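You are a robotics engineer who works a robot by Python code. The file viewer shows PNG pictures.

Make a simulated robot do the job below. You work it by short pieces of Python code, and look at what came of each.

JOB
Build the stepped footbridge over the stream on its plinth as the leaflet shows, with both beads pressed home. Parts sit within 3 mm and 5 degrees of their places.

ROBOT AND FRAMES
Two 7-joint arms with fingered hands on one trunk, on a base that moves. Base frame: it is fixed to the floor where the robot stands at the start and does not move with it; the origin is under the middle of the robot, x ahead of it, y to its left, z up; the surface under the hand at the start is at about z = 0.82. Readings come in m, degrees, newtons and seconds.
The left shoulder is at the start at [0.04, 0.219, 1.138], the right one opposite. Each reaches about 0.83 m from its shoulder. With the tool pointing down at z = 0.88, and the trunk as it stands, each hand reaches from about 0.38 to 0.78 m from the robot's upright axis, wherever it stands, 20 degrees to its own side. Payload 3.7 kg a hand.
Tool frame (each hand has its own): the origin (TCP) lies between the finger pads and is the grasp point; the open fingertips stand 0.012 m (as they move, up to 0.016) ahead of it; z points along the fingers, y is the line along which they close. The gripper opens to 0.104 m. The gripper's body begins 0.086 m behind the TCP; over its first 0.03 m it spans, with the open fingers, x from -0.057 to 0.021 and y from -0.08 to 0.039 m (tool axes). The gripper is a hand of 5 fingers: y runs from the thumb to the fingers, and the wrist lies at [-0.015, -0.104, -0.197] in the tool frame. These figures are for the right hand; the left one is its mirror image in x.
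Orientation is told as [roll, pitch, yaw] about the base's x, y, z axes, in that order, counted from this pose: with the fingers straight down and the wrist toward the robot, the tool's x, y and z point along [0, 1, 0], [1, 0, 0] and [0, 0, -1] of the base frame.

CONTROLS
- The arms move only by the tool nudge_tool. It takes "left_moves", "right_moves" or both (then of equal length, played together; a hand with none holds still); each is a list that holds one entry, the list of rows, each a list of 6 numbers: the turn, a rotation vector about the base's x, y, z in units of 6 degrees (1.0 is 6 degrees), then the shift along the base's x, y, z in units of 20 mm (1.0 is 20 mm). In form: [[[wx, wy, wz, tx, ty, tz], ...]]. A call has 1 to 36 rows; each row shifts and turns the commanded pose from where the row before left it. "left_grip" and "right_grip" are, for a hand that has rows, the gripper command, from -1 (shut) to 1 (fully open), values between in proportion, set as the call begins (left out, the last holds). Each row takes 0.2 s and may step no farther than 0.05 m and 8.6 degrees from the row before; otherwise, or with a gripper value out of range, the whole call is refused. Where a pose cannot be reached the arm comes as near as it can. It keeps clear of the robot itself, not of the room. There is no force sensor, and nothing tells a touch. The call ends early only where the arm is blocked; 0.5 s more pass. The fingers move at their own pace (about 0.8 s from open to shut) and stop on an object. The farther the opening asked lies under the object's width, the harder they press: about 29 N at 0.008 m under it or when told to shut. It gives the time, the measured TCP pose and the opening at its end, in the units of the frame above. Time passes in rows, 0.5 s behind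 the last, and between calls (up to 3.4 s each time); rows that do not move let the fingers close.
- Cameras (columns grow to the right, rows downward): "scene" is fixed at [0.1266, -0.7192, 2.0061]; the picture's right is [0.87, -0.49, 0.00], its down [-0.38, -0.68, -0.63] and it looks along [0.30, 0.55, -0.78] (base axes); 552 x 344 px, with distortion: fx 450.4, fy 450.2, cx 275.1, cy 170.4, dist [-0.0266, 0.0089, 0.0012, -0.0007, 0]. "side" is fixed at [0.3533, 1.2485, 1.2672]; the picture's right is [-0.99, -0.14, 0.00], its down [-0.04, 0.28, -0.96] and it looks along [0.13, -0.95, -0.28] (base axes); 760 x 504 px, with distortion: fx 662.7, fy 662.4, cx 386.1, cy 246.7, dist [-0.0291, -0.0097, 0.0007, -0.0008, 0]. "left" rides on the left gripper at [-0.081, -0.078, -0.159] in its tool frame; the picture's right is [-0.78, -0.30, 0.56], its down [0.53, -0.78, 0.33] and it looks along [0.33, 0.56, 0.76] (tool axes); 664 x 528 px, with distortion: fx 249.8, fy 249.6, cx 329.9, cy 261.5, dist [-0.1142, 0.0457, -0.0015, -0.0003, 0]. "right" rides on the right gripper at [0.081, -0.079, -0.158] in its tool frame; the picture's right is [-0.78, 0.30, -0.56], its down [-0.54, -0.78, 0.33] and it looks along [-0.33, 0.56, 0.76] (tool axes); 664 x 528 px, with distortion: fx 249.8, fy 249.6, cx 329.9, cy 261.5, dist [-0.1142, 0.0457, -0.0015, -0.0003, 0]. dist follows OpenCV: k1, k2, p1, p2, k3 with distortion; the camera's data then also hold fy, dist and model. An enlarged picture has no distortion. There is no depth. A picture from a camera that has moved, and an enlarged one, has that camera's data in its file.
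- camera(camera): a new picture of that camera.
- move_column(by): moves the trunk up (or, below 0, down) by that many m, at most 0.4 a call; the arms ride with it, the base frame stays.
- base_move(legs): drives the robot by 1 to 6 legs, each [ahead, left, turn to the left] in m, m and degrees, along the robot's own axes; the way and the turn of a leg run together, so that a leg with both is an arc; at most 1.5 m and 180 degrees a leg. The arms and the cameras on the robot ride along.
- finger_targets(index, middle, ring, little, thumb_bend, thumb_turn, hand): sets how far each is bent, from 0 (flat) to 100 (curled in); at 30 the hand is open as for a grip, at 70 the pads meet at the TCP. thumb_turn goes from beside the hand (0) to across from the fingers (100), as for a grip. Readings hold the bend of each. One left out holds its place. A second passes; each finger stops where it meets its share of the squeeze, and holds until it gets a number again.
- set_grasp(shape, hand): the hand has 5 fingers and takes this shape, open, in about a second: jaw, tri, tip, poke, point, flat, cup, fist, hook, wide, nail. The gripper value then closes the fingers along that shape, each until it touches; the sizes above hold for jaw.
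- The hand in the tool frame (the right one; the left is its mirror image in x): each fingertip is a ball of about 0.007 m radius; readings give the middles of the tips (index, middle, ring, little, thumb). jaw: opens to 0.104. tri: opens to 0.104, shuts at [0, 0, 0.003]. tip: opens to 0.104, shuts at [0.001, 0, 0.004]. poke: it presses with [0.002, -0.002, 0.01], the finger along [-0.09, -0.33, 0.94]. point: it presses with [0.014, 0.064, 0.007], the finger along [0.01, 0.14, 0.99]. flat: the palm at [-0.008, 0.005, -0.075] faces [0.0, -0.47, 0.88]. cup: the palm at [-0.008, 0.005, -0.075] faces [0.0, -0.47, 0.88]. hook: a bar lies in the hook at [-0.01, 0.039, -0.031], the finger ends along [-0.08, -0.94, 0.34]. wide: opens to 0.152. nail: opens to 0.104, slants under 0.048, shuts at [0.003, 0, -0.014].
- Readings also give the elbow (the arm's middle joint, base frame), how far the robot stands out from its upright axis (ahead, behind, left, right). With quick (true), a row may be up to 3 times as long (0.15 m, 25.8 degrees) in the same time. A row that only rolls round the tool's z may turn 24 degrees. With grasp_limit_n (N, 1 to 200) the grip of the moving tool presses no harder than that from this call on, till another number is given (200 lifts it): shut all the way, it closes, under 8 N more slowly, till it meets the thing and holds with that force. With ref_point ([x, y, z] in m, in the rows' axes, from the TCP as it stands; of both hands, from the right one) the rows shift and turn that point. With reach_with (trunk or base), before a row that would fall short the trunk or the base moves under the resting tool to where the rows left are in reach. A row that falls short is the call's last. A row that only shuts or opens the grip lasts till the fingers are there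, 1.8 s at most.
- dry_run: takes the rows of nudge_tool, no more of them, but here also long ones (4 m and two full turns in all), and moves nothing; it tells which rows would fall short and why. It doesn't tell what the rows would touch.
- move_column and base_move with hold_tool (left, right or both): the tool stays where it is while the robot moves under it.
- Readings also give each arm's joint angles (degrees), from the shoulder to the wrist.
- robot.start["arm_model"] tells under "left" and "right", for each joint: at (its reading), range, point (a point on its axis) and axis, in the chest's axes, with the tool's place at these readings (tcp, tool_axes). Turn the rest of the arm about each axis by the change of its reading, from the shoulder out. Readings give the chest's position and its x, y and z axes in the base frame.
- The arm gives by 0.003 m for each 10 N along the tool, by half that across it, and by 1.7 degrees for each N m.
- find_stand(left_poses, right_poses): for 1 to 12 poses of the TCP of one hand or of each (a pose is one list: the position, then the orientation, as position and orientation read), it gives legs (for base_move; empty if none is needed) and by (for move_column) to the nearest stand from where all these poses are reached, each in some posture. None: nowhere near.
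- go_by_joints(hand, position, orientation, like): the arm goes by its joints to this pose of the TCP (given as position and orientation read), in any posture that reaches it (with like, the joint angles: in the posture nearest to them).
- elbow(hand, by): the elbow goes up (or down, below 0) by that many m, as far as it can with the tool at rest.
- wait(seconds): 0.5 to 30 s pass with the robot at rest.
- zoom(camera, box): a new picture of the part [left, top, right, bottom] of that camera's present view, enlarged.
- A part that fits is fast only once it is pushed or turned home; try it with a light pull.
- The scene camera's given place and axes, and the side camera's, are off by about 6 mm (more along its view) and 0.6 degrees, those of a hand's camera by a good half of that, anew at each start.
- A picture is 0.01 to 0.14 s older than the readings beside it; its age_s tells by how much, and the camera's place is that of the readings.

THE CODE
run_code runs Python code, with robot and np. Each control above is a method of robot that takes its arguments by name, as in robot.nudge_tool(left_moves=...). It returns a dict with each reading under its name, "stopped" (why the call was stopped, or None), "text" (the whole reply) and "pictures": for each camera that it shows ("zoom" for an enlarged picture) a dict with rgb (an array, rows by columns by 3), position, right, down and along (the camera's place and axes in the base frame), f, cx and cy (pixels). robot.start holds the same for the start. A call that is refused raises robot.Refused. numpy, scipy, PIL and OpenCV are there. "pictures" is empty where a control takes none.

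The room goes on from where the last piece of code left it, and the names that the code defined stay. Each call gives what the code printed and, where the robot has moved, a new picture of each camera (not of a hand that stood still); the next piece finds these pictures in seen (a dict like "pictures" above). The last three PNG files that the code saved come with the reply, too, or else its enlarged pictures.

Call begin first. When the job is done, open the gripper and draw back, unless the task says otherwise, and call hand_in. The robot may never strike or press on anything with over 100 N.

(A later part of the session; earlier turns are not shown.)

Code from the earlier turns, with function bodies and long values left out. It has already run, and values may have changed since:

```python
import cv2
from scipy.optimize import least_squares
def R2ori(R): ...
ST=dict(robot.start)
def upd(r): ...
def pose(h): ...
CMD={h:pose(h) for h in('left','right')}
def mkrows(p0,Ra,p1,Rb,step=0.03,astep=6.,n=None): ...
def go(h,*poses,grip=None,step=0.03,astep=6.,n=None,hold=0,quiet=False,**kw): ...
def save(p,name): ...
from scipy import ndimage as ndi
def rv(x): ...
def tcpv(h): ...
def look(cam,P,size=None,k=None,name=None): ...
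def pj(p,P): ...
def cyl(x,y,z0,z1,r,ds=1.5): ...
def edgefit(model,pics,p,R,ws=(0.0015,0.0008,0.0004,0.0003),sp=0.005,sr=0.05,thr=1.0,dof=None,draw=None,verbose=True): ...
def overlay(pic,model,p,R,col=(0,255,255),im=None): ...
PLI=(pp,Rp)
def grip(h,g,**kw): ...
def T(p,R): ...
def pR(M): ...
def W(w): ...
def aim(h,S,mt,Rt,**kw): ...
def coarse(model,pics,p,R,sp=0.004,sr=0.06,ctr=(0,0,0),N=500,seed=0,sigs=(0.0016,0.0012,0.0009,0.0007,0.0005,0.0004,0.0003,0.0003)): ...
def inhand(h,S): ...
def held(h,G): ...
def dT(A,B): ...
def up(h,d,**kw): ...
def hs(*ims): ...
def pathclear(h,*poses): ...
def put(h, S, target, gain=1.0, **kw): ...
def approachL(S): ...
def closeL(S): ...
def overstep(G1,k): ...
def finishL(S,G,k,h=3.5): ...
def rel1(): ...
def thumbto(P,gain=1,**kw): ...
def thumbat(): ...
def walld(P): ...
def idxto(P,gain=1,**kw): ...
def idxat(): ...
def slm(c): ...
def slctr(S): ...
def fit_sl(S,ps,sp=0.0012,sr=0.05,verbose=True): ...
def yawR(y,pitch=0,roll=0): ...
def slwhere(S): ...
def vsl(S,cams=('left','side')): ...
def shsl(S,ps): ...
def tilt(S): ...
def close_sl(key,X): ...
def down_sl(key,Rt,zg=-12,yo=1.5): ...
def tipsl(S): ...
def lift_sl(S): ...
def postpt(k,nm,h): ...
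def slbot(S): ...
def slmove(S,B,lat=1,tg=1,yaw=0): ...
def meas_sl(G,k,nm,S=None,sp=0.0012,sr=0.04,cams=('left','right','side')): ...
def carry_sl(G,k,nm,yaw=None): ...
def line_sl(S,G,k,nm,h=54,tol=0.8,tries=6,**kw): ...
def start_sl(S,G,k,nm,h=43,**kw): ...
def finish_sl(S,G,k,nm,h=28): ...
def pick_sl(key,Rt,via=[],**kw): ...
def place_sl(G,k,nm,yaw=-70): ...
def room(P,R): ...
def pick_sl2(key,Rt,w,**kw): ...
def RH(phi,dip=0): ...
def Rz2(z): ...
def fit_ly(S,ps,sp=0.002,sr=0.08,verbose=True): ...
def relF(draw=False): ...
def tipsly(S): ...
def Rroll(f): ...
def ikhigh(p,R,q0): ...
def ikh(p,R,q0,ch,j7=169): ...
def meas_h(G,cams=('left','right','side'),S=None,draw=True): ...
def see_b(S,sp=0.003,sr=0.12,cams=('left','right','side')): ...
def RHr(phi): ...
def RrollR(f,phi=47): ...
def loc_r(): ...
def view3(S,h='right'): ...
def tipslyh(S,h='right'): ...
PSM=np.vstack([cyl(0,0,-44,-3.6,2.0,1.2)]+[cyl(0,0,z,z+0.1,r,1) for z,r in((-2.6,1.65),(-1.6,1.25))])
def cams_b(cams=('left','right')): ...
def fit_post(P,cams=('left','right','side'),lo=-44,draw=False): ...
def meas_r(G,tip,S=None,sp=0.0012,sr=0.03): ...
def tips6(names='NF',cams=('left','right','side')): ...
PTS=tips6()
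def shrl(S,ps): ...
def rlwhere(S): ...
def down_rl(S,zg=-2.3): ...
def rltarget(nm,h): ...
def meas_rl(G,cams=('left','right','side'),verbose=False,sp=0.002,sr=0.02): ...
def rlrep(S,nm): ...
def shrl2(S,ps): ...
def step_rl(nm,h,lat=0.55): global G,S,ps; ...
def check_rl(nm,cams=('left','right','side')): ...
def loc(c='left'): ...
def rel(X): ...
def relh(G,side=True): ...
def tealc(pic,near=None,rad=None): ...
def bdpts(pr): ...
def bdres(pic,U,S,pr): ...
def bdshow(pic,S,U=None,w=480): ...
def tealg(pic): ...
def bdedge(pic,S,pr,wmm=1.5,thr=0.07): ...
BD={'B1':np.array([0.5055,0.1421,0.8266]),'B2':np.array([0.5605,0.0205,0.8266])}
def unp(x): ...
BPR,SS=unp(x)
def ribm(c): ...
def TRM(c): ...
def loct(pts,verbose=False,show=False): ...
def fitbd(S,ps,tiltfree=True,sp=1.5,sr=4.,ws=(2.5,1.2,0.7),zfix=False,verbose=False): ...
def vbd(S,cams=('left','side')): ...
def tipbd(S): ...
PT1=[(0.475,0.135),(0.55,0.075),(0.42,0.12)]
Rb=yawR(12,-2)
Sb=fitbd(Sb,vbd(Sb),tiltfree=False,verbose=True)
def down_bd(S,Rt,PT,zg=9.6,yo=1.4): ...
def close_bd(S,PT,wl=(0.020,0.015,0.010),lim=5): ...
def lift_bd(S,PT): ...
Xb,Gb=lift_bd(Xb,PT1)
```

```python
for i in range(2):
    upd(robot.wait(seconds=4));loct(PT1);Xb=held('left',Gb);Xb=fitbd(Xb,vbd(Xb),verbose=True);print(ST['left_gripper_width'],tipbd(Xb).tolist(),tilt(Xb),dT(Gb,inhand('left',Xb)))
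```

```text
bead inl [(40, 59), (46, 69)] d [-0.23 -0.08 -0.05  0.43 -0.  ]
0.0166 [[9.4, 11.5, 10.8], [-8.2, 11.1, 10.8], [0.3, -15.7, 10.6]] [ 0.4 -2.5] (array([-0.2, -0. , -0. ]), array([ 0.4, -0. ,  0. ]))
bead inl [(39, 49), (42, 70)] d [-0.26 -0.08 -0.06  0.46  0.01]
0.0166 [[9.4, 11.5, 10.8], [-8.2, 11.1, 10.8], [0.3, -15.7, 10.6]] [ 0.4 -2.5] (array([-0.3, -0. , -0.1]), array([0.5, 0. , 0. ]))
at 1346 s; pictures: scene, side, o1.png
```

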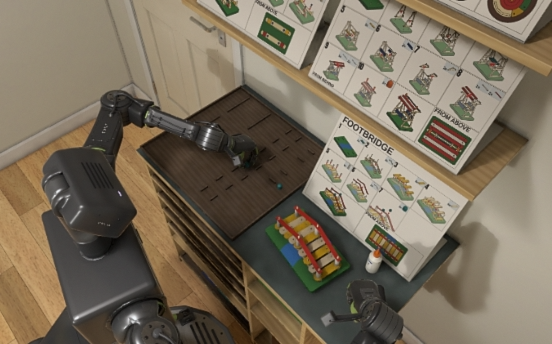

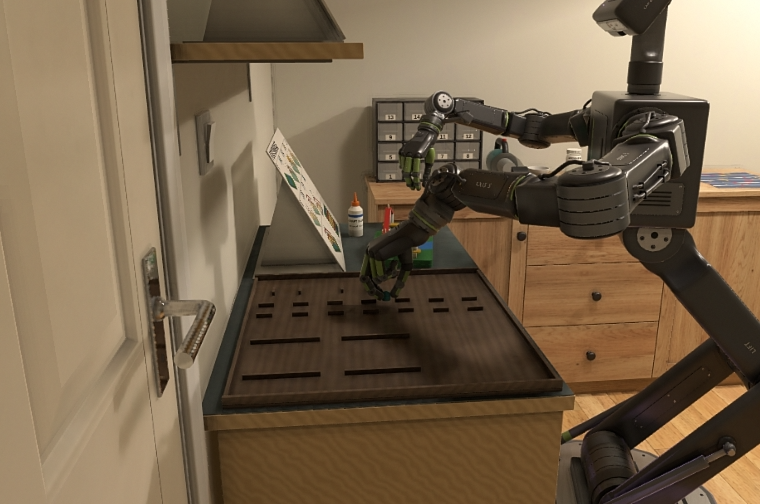

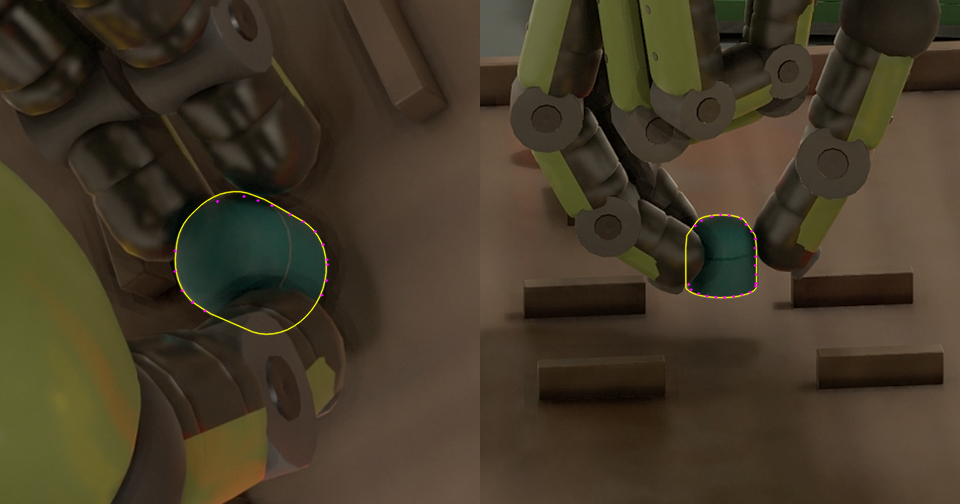

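```python
def bdtarget(S,B,lat=1,tg=1,yaw=0):
    z=S[1][:,2];ax=np.cross(z,[0,0,1]);dR=rv([0,0,np.radians(yaw)])@rv(tg*ax/max(np.linalg.norm(ax),1e-9)*np.arccos(np.clip(z[2],-1,1)))
    b=S[0];return T(np.r_[b[:2]+lat*(B[:2]-b[:2]),B[2]],dR@S[1])
def carry_bd(S,nm):
    G=inhand('left',S);t=bdtarget(S,PTS[5,nm]+[0,0,0.016],tg=0.6,yaw=4-R2ori(tcpv('left')[1])[2]);tg=pR(t@np.linalg.inv(G));p,R=CMD['left']
    w=[(np.r_[p[:2],0.89],R),(np.r_[tg[0][0]-0.01,-0.03,0.975],tg[1]),(np.r_[tg[0][:2],0.975],tg[1]),tg]
    c=pathclear('left',*w);r=robot.dry_run(left_moves=[sum([mkrows(*a,*b,step=0.08,astep=15) for a,b in zip([CMD['left']]+w[:-1],w)],[])])
    if 'every row' not in r['text'] or min(c[:2])<0.015: print(r['text']);raise RuntimeError('path')
    go('left',*w,step=0.018,astep=3);return G
def meas_bd(G,nm,S=None,cams=('left','right','side'),**kw):
    for c_ in cams:
        if c_!='side': loc(c_)
    S=S or held('left',G);S=fitbd(S,vbd(S,cams),verbose=True,**kw);o=PLI[1].T@(S[0]-PTS[5,nm])*1000
    print('bottom - tip',o.round(2),'tilt',tilt(S),'tips',tipbd(S).tolist(),ST['left_gripper_width']);return S,inhand('left',S),o
def tip5(nm,cams=('left','right','side'),show=True):
    P=PTS[5,nm];ps=[look(c_,P-[0,0,0.003],k=8) if c_=='side' else look(c_,P-[0,0,0.003],0.024) for c_ in cams]
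    M=np.vstack([PSM[PSM[:,2]>=-0.0075],cyl(0,0,-7.5,-3.6,2.0,0.5)])
    S=coarse(M,ps,P,np.eye(3),sp=0.0006,sr=0.001,N=150,sigs=(0.0006,0.0004,0.0003))
    S=edgefit(M,ps,np.r_[S[0][:2],P[2]],np.eye(3),ws=(0.0006,0.0004,0.0003),dof=(1,1,0,0,0,0))
    print('tip',nm,(PLI[1].T@(S[0]-PLI[0])*1000).round(2))
    if show: save(hs(*[overlay(q,M,*S)[:504,(q['rgb'].shape[1]-480)//2:][:,:480] for q in ps]),'o2.png')
    return S[0]
Gb=carry_bd(Xb,'F')
Xb,Gb,o=meas_bd(Gb,'F');t_=tip5('F')
```

```text
left clear shelf 0.151 leaflet 0.120 lowest z 0.840
left at [ 0.5468 -0.2115  0.9658] [-1.3, -1.7, 4.0] err mm [-1.7 -1.  -0.2] deg [ 0.4  0.1 -0. ] w 0.0165
bead inl [(32, 45), (28, 54), (19, 71)] d [-1.08 -0.56  1.17 -2.15  0.63]
bottom - tip [ 0.89 -1.24 15.68] tilt [1.3 1. ] tips [[8.3, 12.9, 9.7], [-9.3, 12.5, 9.3], [-0.8, -14.3, 9.6]] 0.0165
edgefit inl 53/78 med 0.051 mm d [0.11 0.14 0.  ] [0. 0. 0.]
tip F [-0.33 32.82 94.5 ]
at 1352 s; pictures: scene, left, side, o1.png, o2.png
```

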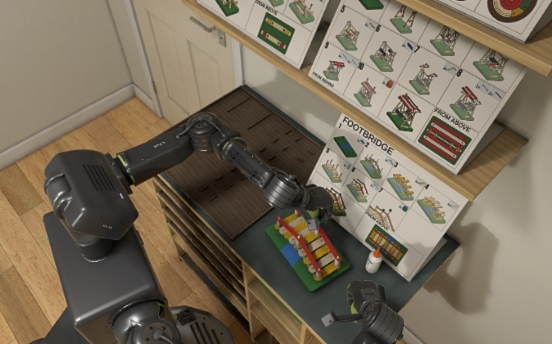

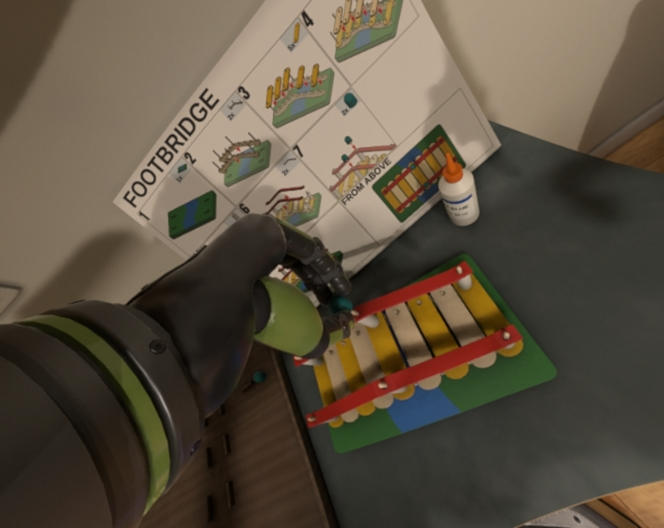

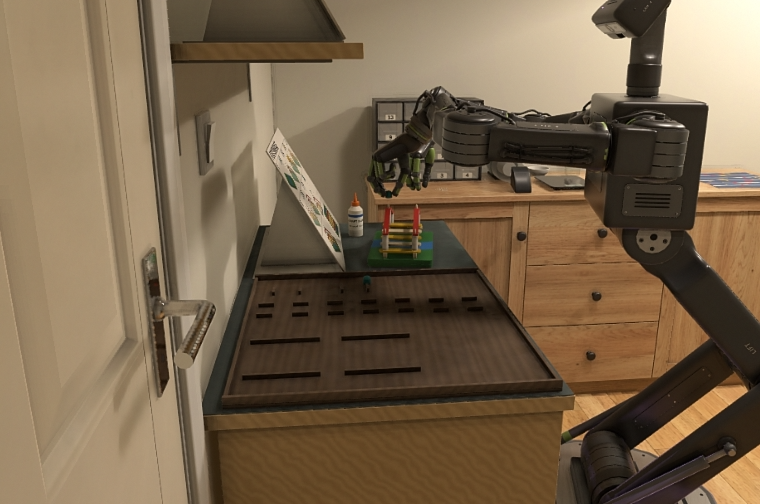

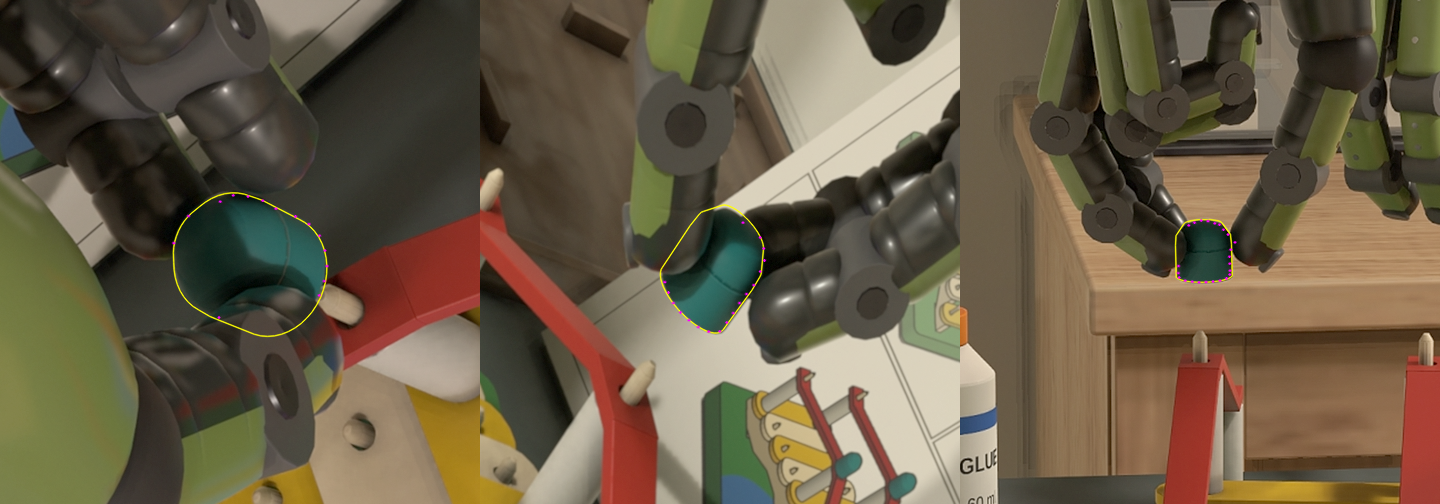

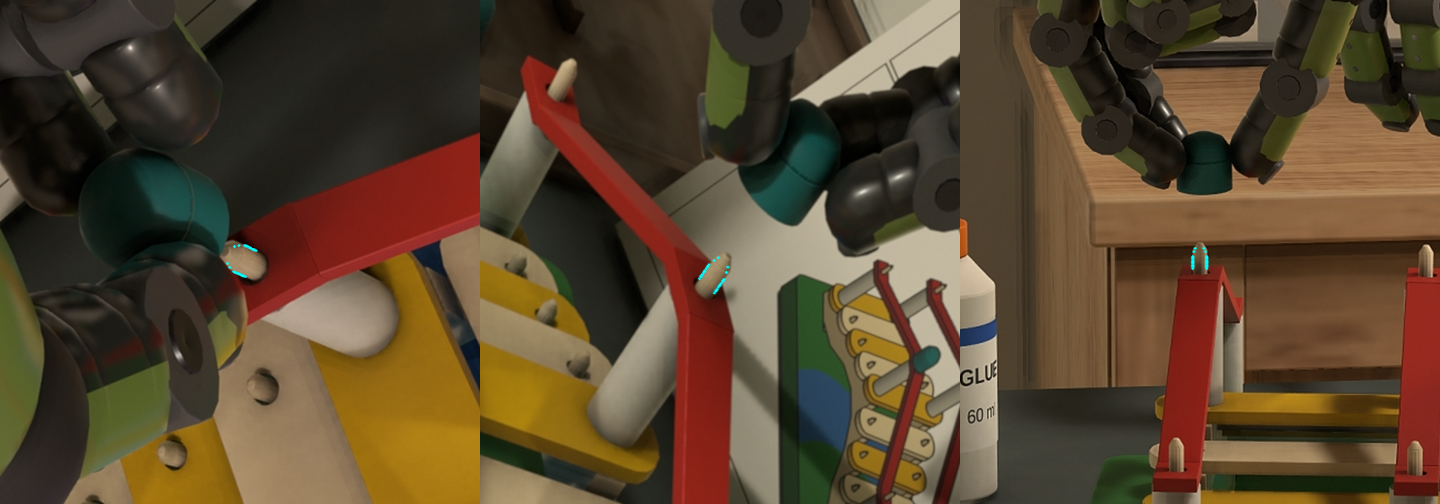

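```python
PTS[5,'F']=t_
def step_bd(nm,h,lat=0.55,tg=0.4,step=0.0015):
    global Xb,Gb
    put('left',Xb,bdtarget(Xb,PTS[5,nm]+[0,0,h/1000],lat=lat,tg=tg),step=step,astep=1,quiet=True)
    G0=Gb;Xb,Gb,o=meas_bd(Gb,nm,ws=(1.5,0.8),sr=2.5);print('   in hand',dT(G0,Gb));return o
o=step_bd('F',5,lat=0.8,step=0.004)
for i in range(4):
    o=step_bd('F',2.5)
    if np.hypot(*o[:2])<0.55: break
```

```text
bead inl [(24, 41), (35, 60), (23, 75)] d [-0.25 -0.13  0.16 -1.1   0.76]
bottom - tip [-0.83 -0.1   4.72] tilt [1.9 1.8] tips [[8.1, 13.2, 9.5], [-9.5, 12.8, 9.2], [-1.0, -14.0, 9.4]] 0.0165
   in hand (array([-0.3, -0.3,  0.2]), array([-1.2,  0.6, -0. ]))
bead inl [(26, 45), (29, 58), (25, 77)] d [ 0.05  0.03  0.06 -0.25  0.24]
bottom - tip [-0.79  0.99  2.51] tilt [1.4 1.6] tips [[8.2, 13.1, 9.6], [-9.4, 12.7, 9.4], [-0.9, -14.1, 9.2]] 0.0165
   in hand (array([ 0. , -0. ,  0.1]), array([-0.3,  0.2,  0. ]))
bead inl [(30, 50), (12, 57), (37, 69)] d [ 0.55  0.07 -0.29  3.43 -2.21]
bottom - tip [-0.28  0.97  2.62] tilt [-1.6 -2.5] tips [[8.8, 12.1, 10.0], [-8.8, 11.7, 10.0], [-0.3, -15.1, 9.2]] 0.0165
   in hand (array([ 0.8,  0.7, -0.3]), array([ 3.7, -1.7,  0. ]))
bead inl [(28, 51), (16, 58), (27, 75)] d [-0.08  0.11 -0.07  0.06 -0.71]
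bottom - tip [-1.63 -0.38  2.7 ] tilt [-1.7 -1.8] tips [[8.8, 12.2, 10.0], [-8.8, 11.8, 9.8], [-0.3, -15.0, 9.5]] 0.0165
   in hand (array([ 0. ,  0.1, -0.1]), array([ 0.2, -0.7,  0. ]))
bead inl [(32, 52), (19, 58), (23, 74)] d [ 0.03  0.16 -0.13 -0.74 -0.6 ]
bottom - tip [-1.07  0.36  1.48] tilt [-1.9 -0.2] tips [[8.7, 12.1, 10.1], [-8.9, 11.7, 9.7], [-0.4, -15.1, 9.7]] 0.0165
   in hand (array([ 0.1,  0.1, -0.1]), array([-0.6, -0.7,  0. ]))
at 1356 s; pictures: scene, left, side, o1.png
```

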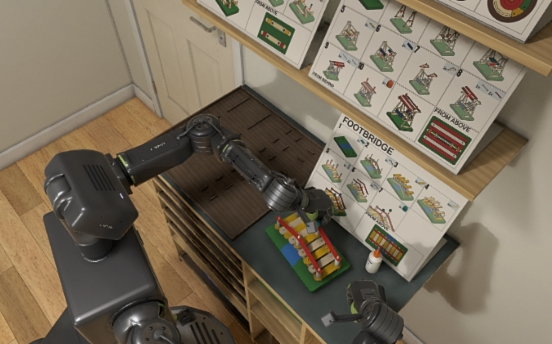

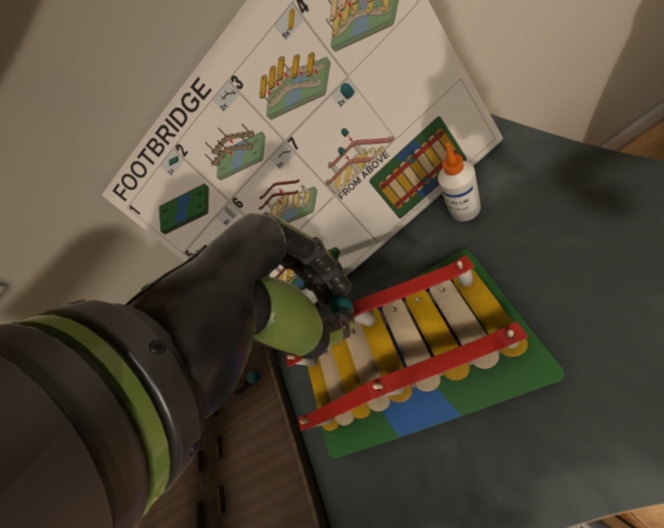

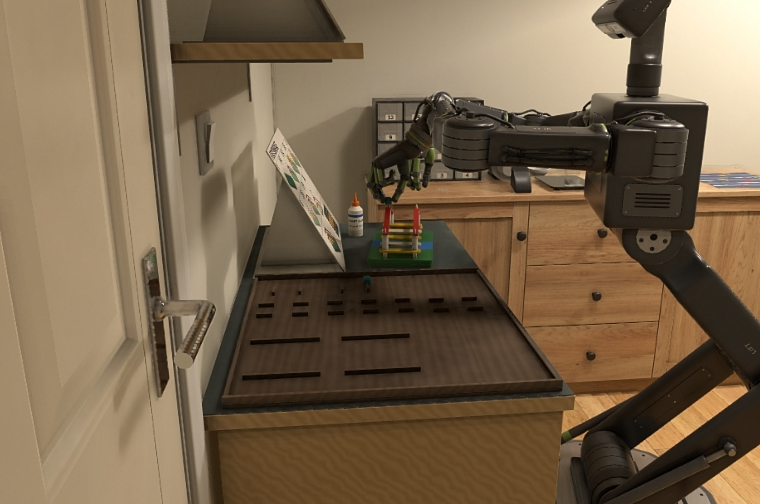

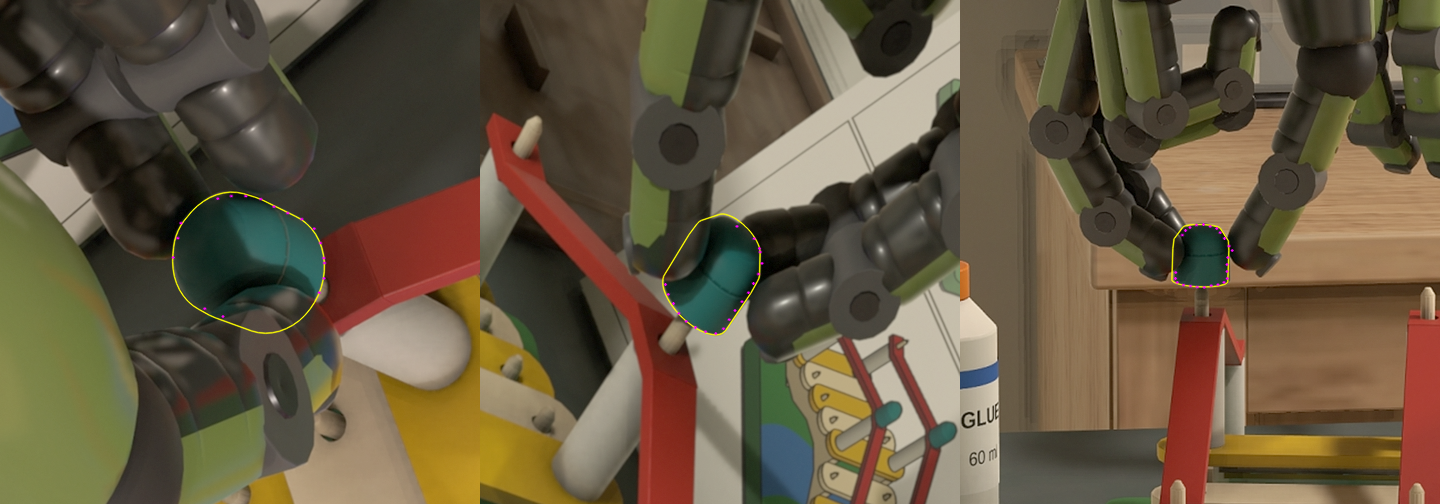

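```python
def bdedge(pic,S,pr,wmm=1.5,thr=0.06):
    u,dep=pj(pic,S[0]+bdpts(pr)@S[1].T);hl=cv2.convexHull(u.astype(np.float32))[:,0].astype(float);hl=np.vstack([hl,hl[:1]])
    L=np.r_[0,np.cumsum(np.linalg.norm(np.diff(hl,axis=0),axis=1))];t=np.linspace(0,L[-1],90,endpoint=False);c=np.c_[np.interp(t,L,hl[:,0]),np.interp(t,L,hl[:,1])]
    tt=np.roll(c,-1,0)-np.roll(c,1,0);nn=np.c_[tt[:,1],-tt[:,0]];nn/=np.linalg.norm(nn,axis=1,keepdims=True);nn*=np.sign(((c-c.mean(0))*nn).sum(1))[:,None]
    wp=max(4,wmm/1000*pic['f']/dep.mean());ss=np.arange(-wp-4,wp+4.01,0.25);q=(c[:,None]+ss[None,:,None]*nn[:,None]).astype(np.float32)
    if 'g07' not in pic: pic['g07']=cv2.GaussianBlur(pic['rgb'].astype(np.float32),(0,0),0.8)
    tp=cv2.remap(tealg(pic),q[...,0],q[...,1],cv2.INTER_LINEAR);rg=cv2.remap(pic['g07'],q[...,0],q[...,1],cv2.INTER_LINEAR)
    d=np.linalg.norm(rg[:,20:-12]-rg[:,12:-20],axis=2);gate=(tp[:,:-32]-tp[:,32:]>thr)&(tp[:,:-32]>0.01);s2=ss[16:-16];d=ndi.gaussian_filter1d(d,2,axis=1)
    i=(d*gate).argmax(1);ar=np.arange(len(i));ii=np.clip(i,1,len(s2)-2)
    ok=(i==ii)&gate[ar,i]&(d[ar,ii]>=d[ar,ii-1])&(d[ar,ii]>=d[ar,ii+1])&(d[ar,i]>2.5);return (c+s2[i][:,None]*nn)[ok]
ps=[look('left',Xb[0]+[0,0,0.006],0.016),look('right',Xb[0]+[0,0,0.006],0.016),look('side',Xb[0]+[0,0,0.006],k=12)]
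BPR[0]=(8.0,0);BPR[1]=(8.0,9)
for a in ([0,0,0],[2,2,0],[-2,-2,0],[2,-2,0]):
    S_=fitbd((Xb[0],rv(np.radians(a))),ps,verbose=True,ws=(1.2,0.7,0.5),sr=4);print((PLI[1].T@(S_[0]-PTS[5,'F'])*1000).round(2),tilt(S_))
```

```text
bead inl [(43, 53), (45, 56), (52, 66)] d [-0.32 -0.08  0.11 -2.08  1.18]
[-0.73 -0.15  1.59] [1.2 2.1]
bead inl [(44, 54), (46, 56), (52, 66)] d [-0.59  0.2   0.12 -4.03 -0.71]
[-0.74 -0.16  1.59] [1.3 2. ]
bead inl [(42, 53), (46, 56), (50, 65)] d [-0.04 -0.36  0.12 -0.12  3.14]
[-0.73 -0.15  1.6 ] [1.1 2.1]
bead inl [(43, 54), (48, 55), (49, 66)] d [-0.04  0.21  0.12 -3.96  3.06]
[-0.76 -0.13  1.59] [1.1 2. ]
at 1356 s; pictures: o1.png
```

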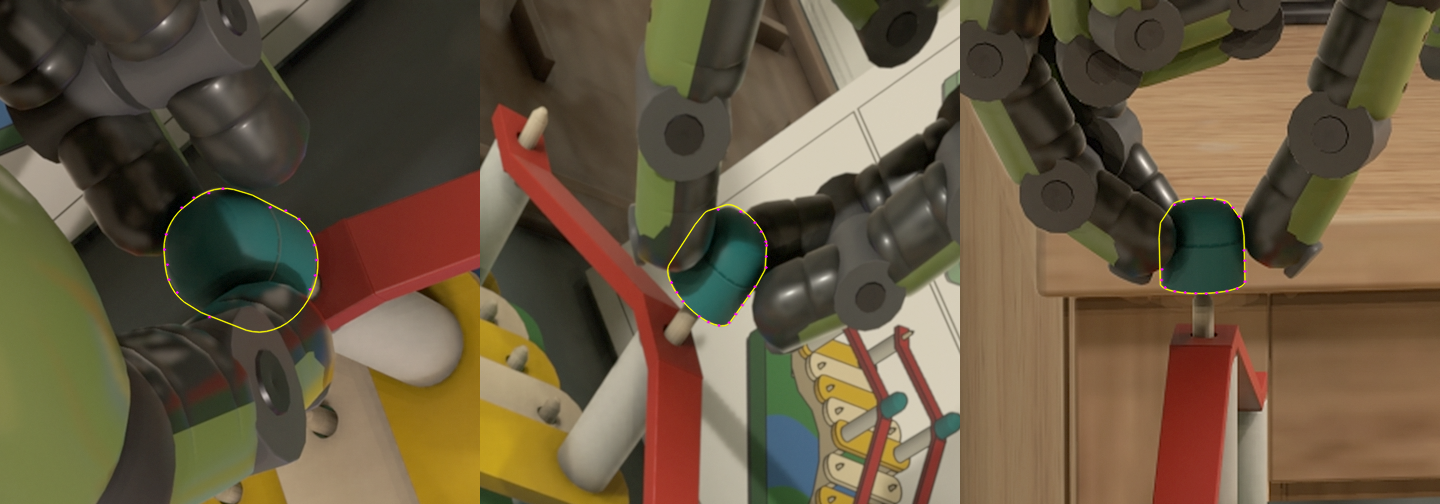

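```python
def vbd(S,cams=('left','side')): return [look(c,S[0]+[0,0,0.006],k=12) if c=='side' else look(c,S[0]+[0,0,0.006],0.016) for c in cams]
Xb=S_;Gb=inhand('left',Xb)
o=step_bd('F',1.0,lat=0.6,tg=0.5)
if np.hypot(*o[:2])<0.8: o=step_bd('F',-2.0,lat=0.5,tg=0.3,step=0.001)
```

```text
bead inl [(34, 60), (47, 59), (49, 66)] d [-0.13 -0.21  0.17 -0.32  0.08]
bottom - tip [-0.15  0.21  0.79] tilt [0.9 1.3] tips [[8.3, 12.7, 9.8], [-9.3, 12.3, 9.6], [-0.8, -14.5, 9.4]] 0.0165
   in hand (array([-0.1, -0.3,  0.2]), array([-0.3,  0.1, -0. ]))
bead inl [(41, 55), (44, 56), (51, 69)] d [ 0.14  0.13  0.03 -0.27 -0.48]
bottom - tip [-0.06  0.76 -1.22] tilt [0.3 1.1] tips [[8.4, 12.5, 9.7], [-9.2, 12.1, 9.7], [-0.7, -14.7, 9.3]] 0.0165
   in hand (array([0.2, 0.1, 0. ]), array([-0.3, -0.5, -0. ]))
at 1358 s; pictures: scene, left, side, o1.png
```

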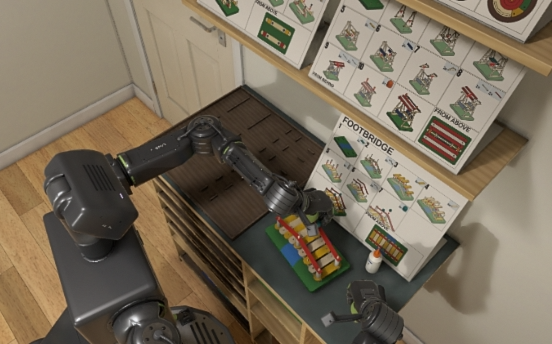

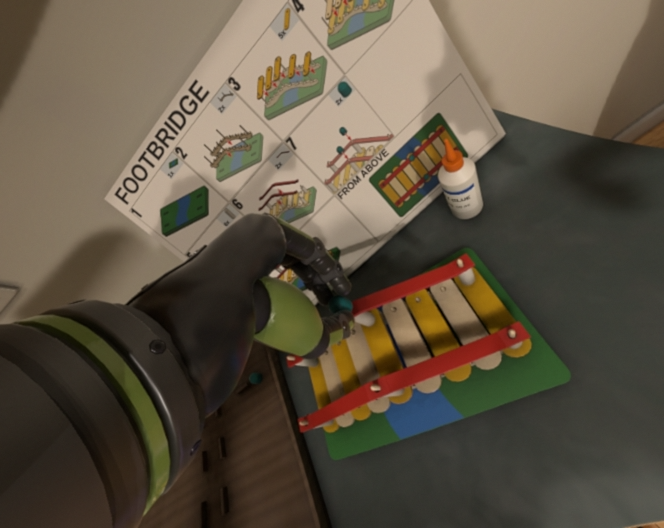

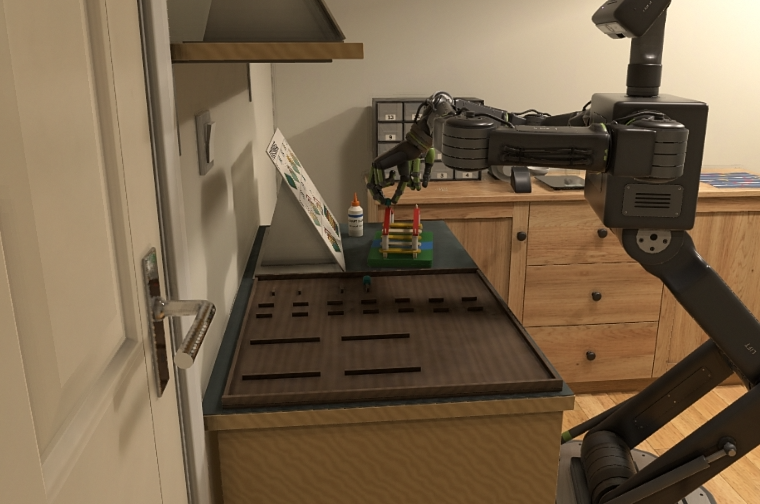

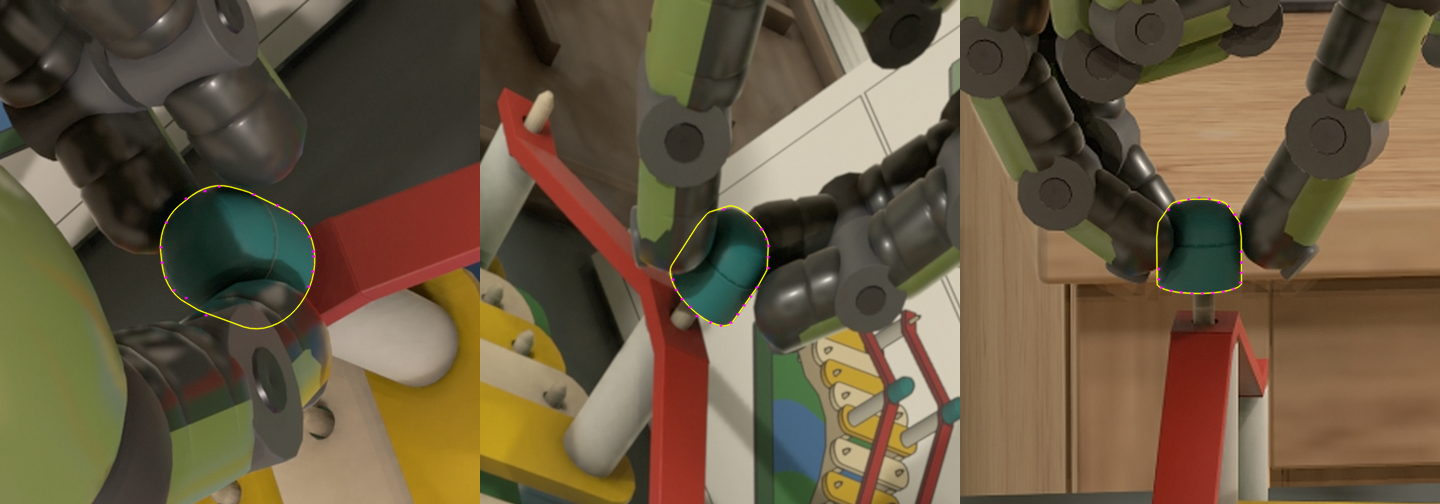

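```python
o=step_bd('F',-3.5,lat=0.7,tg=0.3,step=0.001)
if o[2]<-2.3 and np.abs(tilt(Xb)).max()<4: o=step_bd('F',-6,lat=0.5,tg=0.3,step=0.001)
```

```text
bead inl [(36, 57), (43, 55), (45, 65)] d [-0.09  0.17 -0.11  3.66  0.73]
bottom - tip [ 0.35 -0.99 -2.45] tilt [ 1.  -2.6] tips [[9.2, 12.6, 9.8], [-8.4, 12.2, 9.8], [0.0, -14.6, 9.4]] 0.0165
   in hand (array([-0.2,  0.7, -0.1]), array([3.7, 0.7, 0. ]))
bead inl [(48, 60), (44, 56), (48, 62)] d [ 0.28  0.17 -0.45  2.75  0.74]
bottom - tip [-0.35  0.22 -6.49] tilt [ 1.1 -5.2] tips [[9.7, 12.3, 10.4], [-7.9, 11.9, 10.3], [0.6, -14.9, 9.7]] 0.0165
   in hand (array([ 0.2,  0.5, -0.4]), array([ 2.7,  0.7, -0. ]))
at 1359 s; pictures: scene, left, side, o1.png
```

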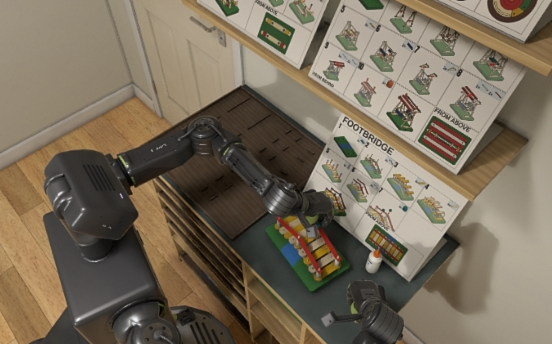

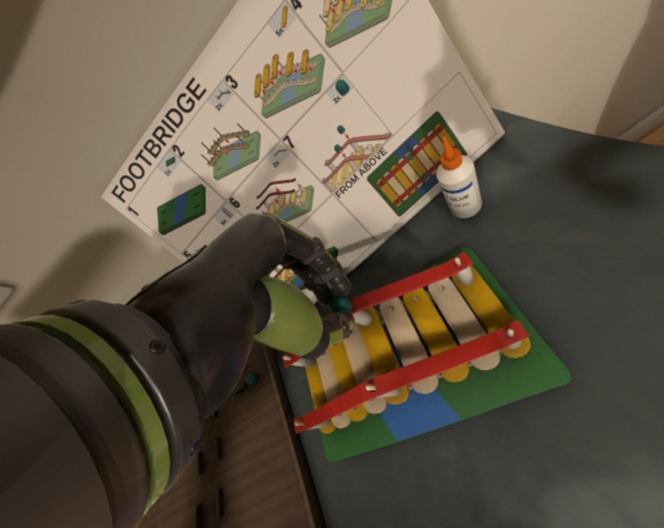

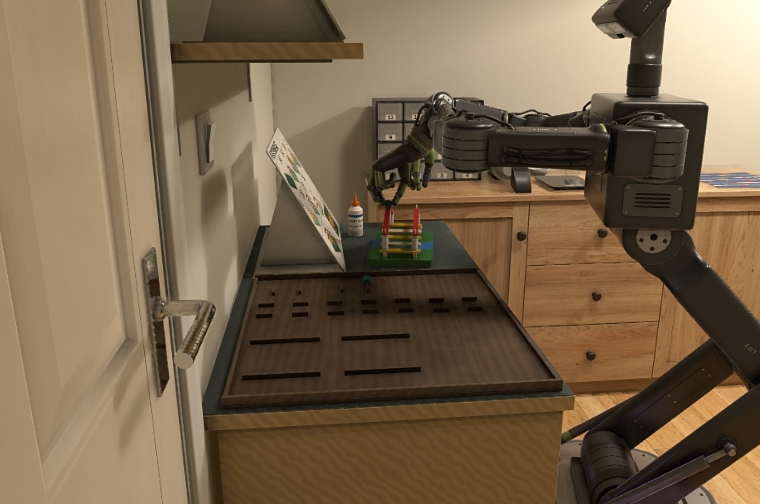

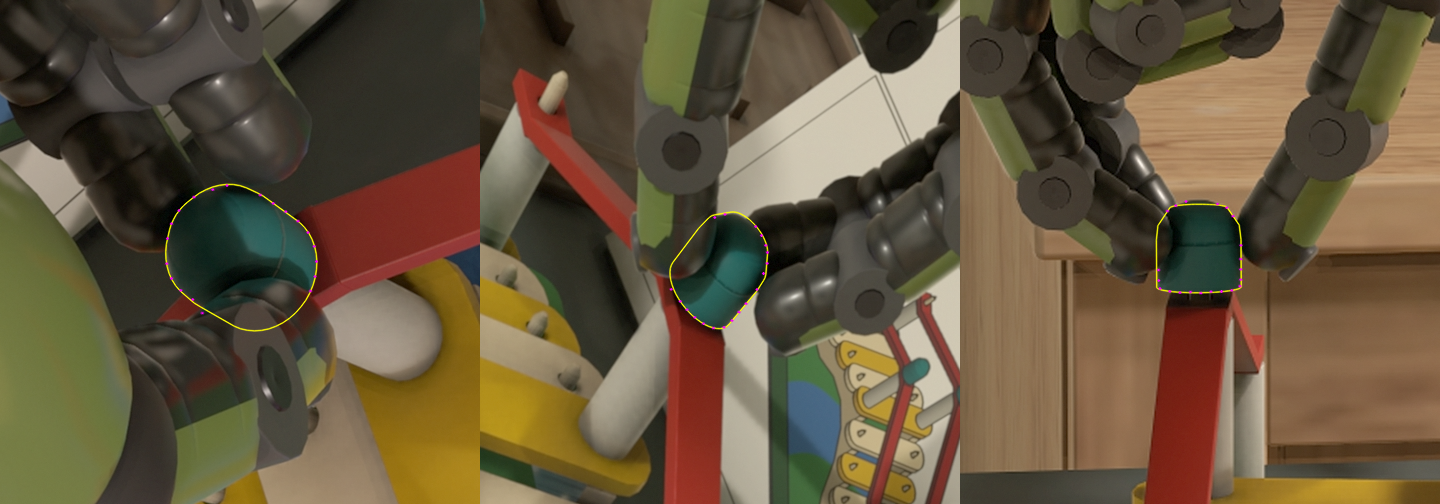

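```python
Xb=fitbd((Xb[0],np.eye(3)),vbd(Xb,('left','right','side')),verbose=True,ws=(1.2,0.7,0.5),sr=1.5);print((PLI[1].T@(Xb[0]-PTS[5,'F'])*1000).round(2),tilt(Xb),tipbd(Xb).tolist());Gb=inhand('left',Xb)
o=step_bd('F',-8.6,lat=0.4,tg=0,step=0.001)
```

```text
bead inl [(43, 56), (41, 56), (47, 68)] d [ 0.05 -0.74  0.06  3.63  0.56]
[-0.13  0.18 -6.42] [ 0.6 -3.6] [[9.4, 12.3, 10.3], [-8.2, 11.9, 10.3], [0.3, -14.9, 9.6]]
bead inl [(49, 63), (37, 58), (33, 58)] d [-0.09 -0.13  0.41 -1.18 -0.02]
bottom - tip [-0.03  0.37 -8.13] tilt [ 0.4 -2.5] tips [[9.2, 12.4, 10.0], [-8.4, 12.0, 9.9], [0.0, -14.8, 9.2]] 0.0165
   in hand (array([-0.1, -0.3,  0.4]), array([-1.2, -0. , -0. ]))
at 1360 s; pictures: scene, side, o1.png
```

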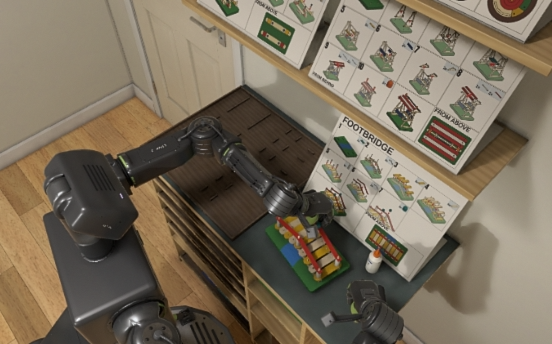

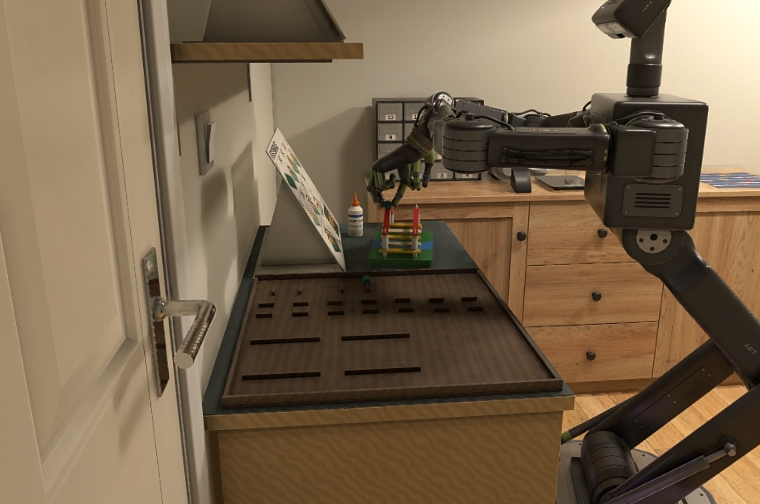

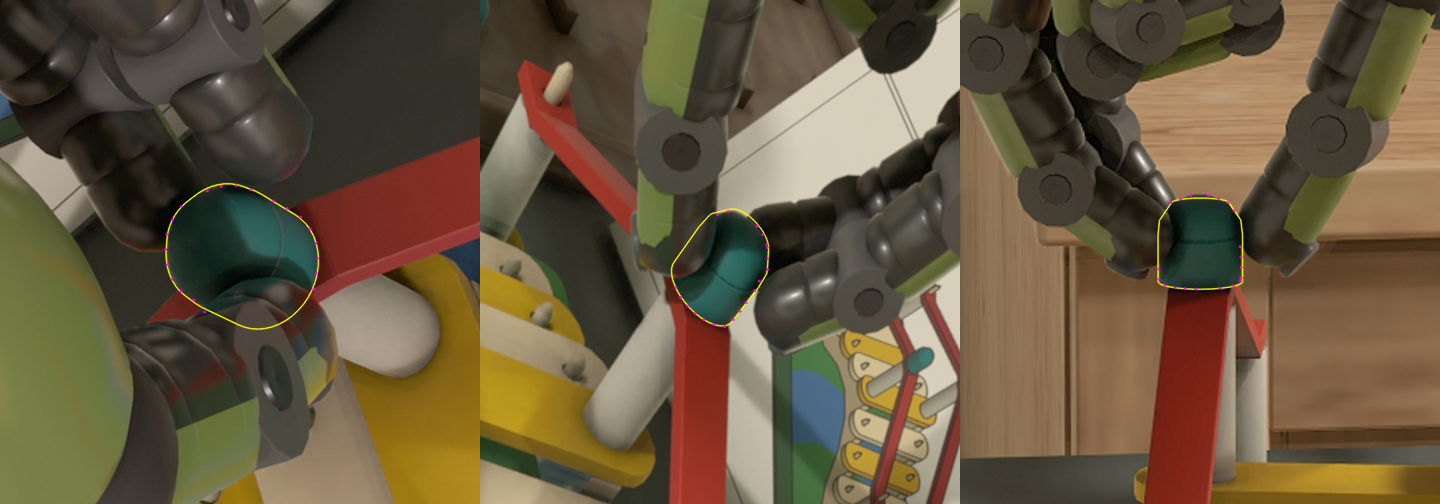

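```python
grip('left',W(0.021));grip('left',W(0.030));upd(robot.wait(seconds=0.6))
up('left',0.028,step=0.007,quiet=True)
for c_ in('left','right'): loc(c_)
ps=vbd(Xb,('left','right','side'))
x=np.r_[7.7,11.7,5.43,15.08,2.0,16.0,np.zeros(3)]
def unp(x): return [(8,0),(8,9),(x[0],x[1]),(x[2],x[3]),(x[4],x[5])],(Xb[0]+x[6:9]/1000,np.eye(3))
for w_ in (1.2,0.7,0.5):
    pr,S_=unp(x);UU=[bdedge(q,S_,pr,w_) for q in ps]
    def f(x):
        pr,S_=unp(x);return np.concatenate([bdres(q,U,S_,pr) for q,U in zip(ps,UU)]+[0.3*(x[:6]-[7.7,11.7,5.43,15.08,2.0,16.0])])
    s=least_squares(f,x,loss='cauchy',f_scale=0.15);x=s.x
print(x.round(2),np.median(np.abs(s.fun)));BPR,S_=unp(x)
Xb=fitbd(S_,ps,verbose=True,ws=(0.8,0.5),sr=3);print((PLI[1].T@(Xb[0]-PTS[5,'F'])*1000).round(2),tilt(Xb))
save(hs(*[np.clip(255*(q['rgb']/255.)**0.7,0,255).astype(np.uint8)[:504,:640] for q in ps]),'o2.png')
```

```text
[ 7.47 12.05  5.32 14.64  2.02 16.26  0.02 -0.28 -0.07] 0.07273585681998124
bead inl [(85, 86), (85, 90), (78, 88)] d [ 0.01 -0.02 -0.02  1.02 -0.09]
[ 0.12  0.4  -8.22] [-0.1 -1. ]
at 1364 s; pictures: scene, left, side, o1.png, o2.png
```

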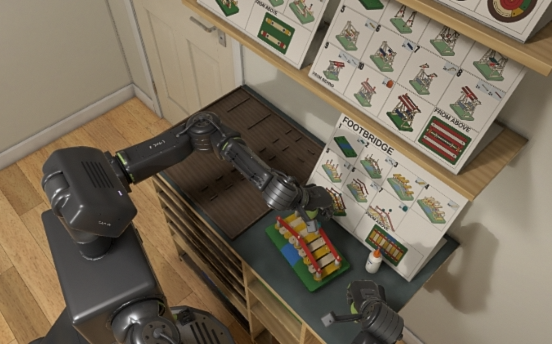

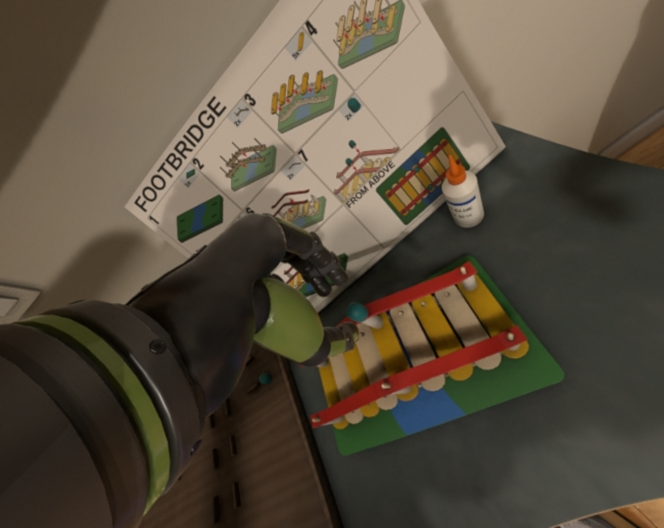

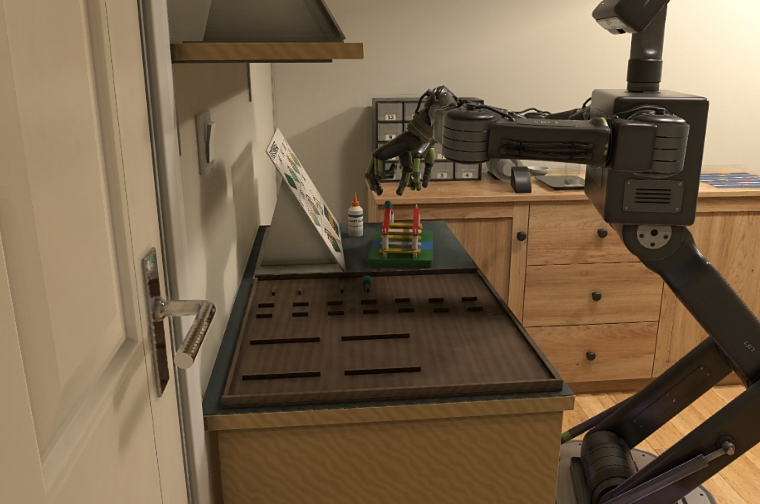

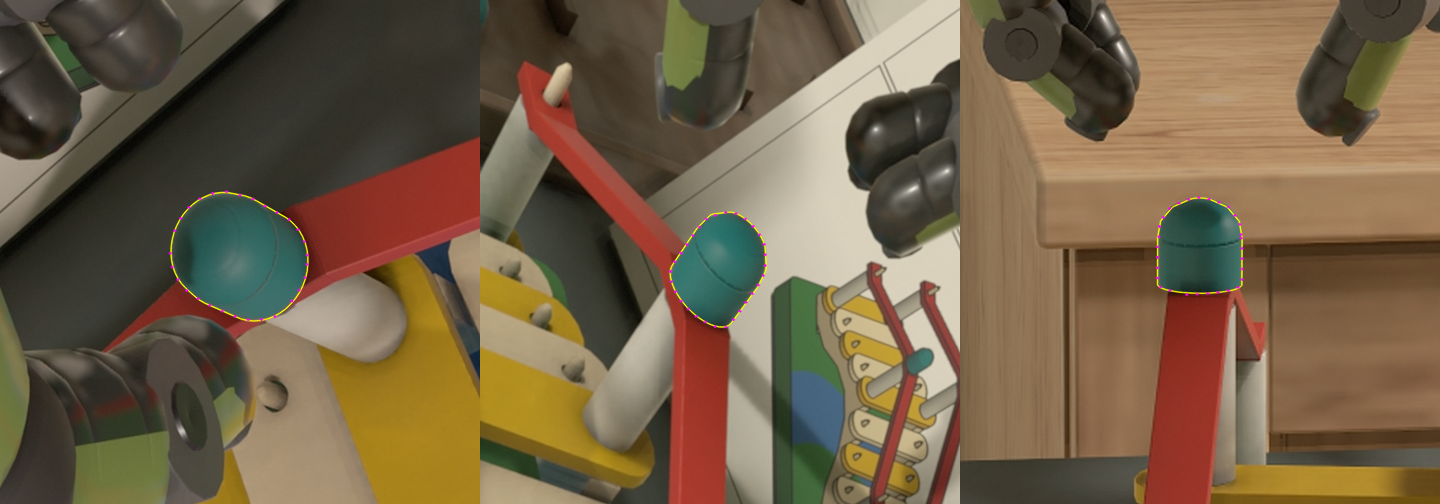

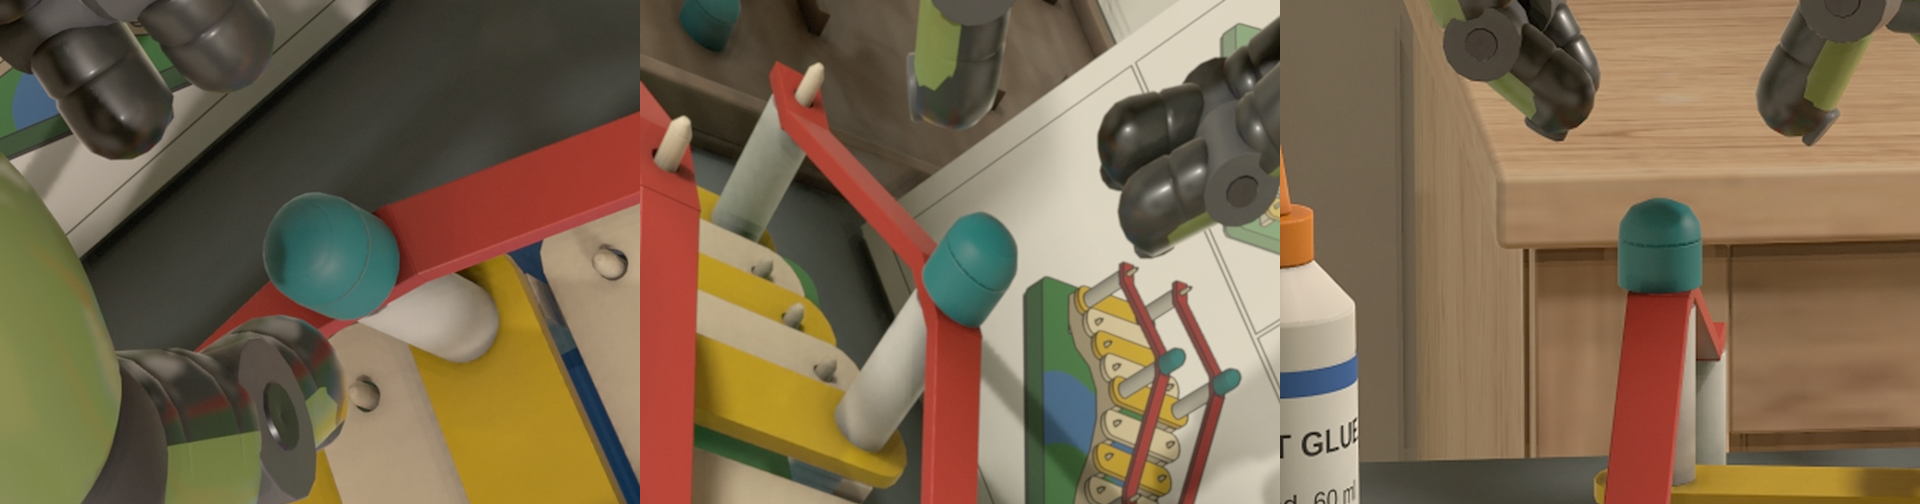

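```python
BEAD={'F':Xb}
BPR=[(8,0),(8,9),(7.47,12.05),(5.35,14.7),(2.0,16.25)]
CMD['left']=pose('left');p_,R_=CMD['left']
w=[(p_+[0,0,0.02],R_),(np.array([0.55,0.0,0.97]),Rb),(BD['B2']+[0,0,0.05],Rb)]
pathclear('left',*w);grip('left',W(0.028),grasp_limit_n=5);go('left',*w,step=0.02,astep=5)
PT2=[(0.47,0.13),(0.41,0.12),(0.56,0.06)]
loc();print(((tcpv('left')[0]-pose('left')[0])*1000).round(1))
loct(PT2,True,True)
Sb=(BD['B2'].copy(),np.eye(3));Sb=fitbd(Sb,vbd(Sb),tiltfree=False,verbose=True);print(Sb[0],tipbd(Sb).tolist())
```

```text
left clear shelf 0.141 leaflet 0.105 lowest z 0.862
left at [0.5608 0.0204 0.878 ] [-0.5, -2.3, 11.7] err mm [ 0.3 -0.1  1.4] deg [-0.4 -0.4 -0.3] w 0.028
[ 0.7  0.6 -1.3]
edgefit inl 195/593 med 0.169 mm d [-0.04  0.03 -0.07] [ 0.06  0.07 -0.06]
tcp shift [0.8 1.5 0.5]
bead inl [(73, 82), (40, 77)] d [ 0.34  0.19  0.61 -0.    0.  ]
[0.5608 0.0207 0.8272] [[8.2, 21.8, 48.6], [-9.8, 21.8, 47.9], [-1.3, -20.9, 47.1]]
at 1368 s; pictures: scene, left, side, o2.png, o1.png
```

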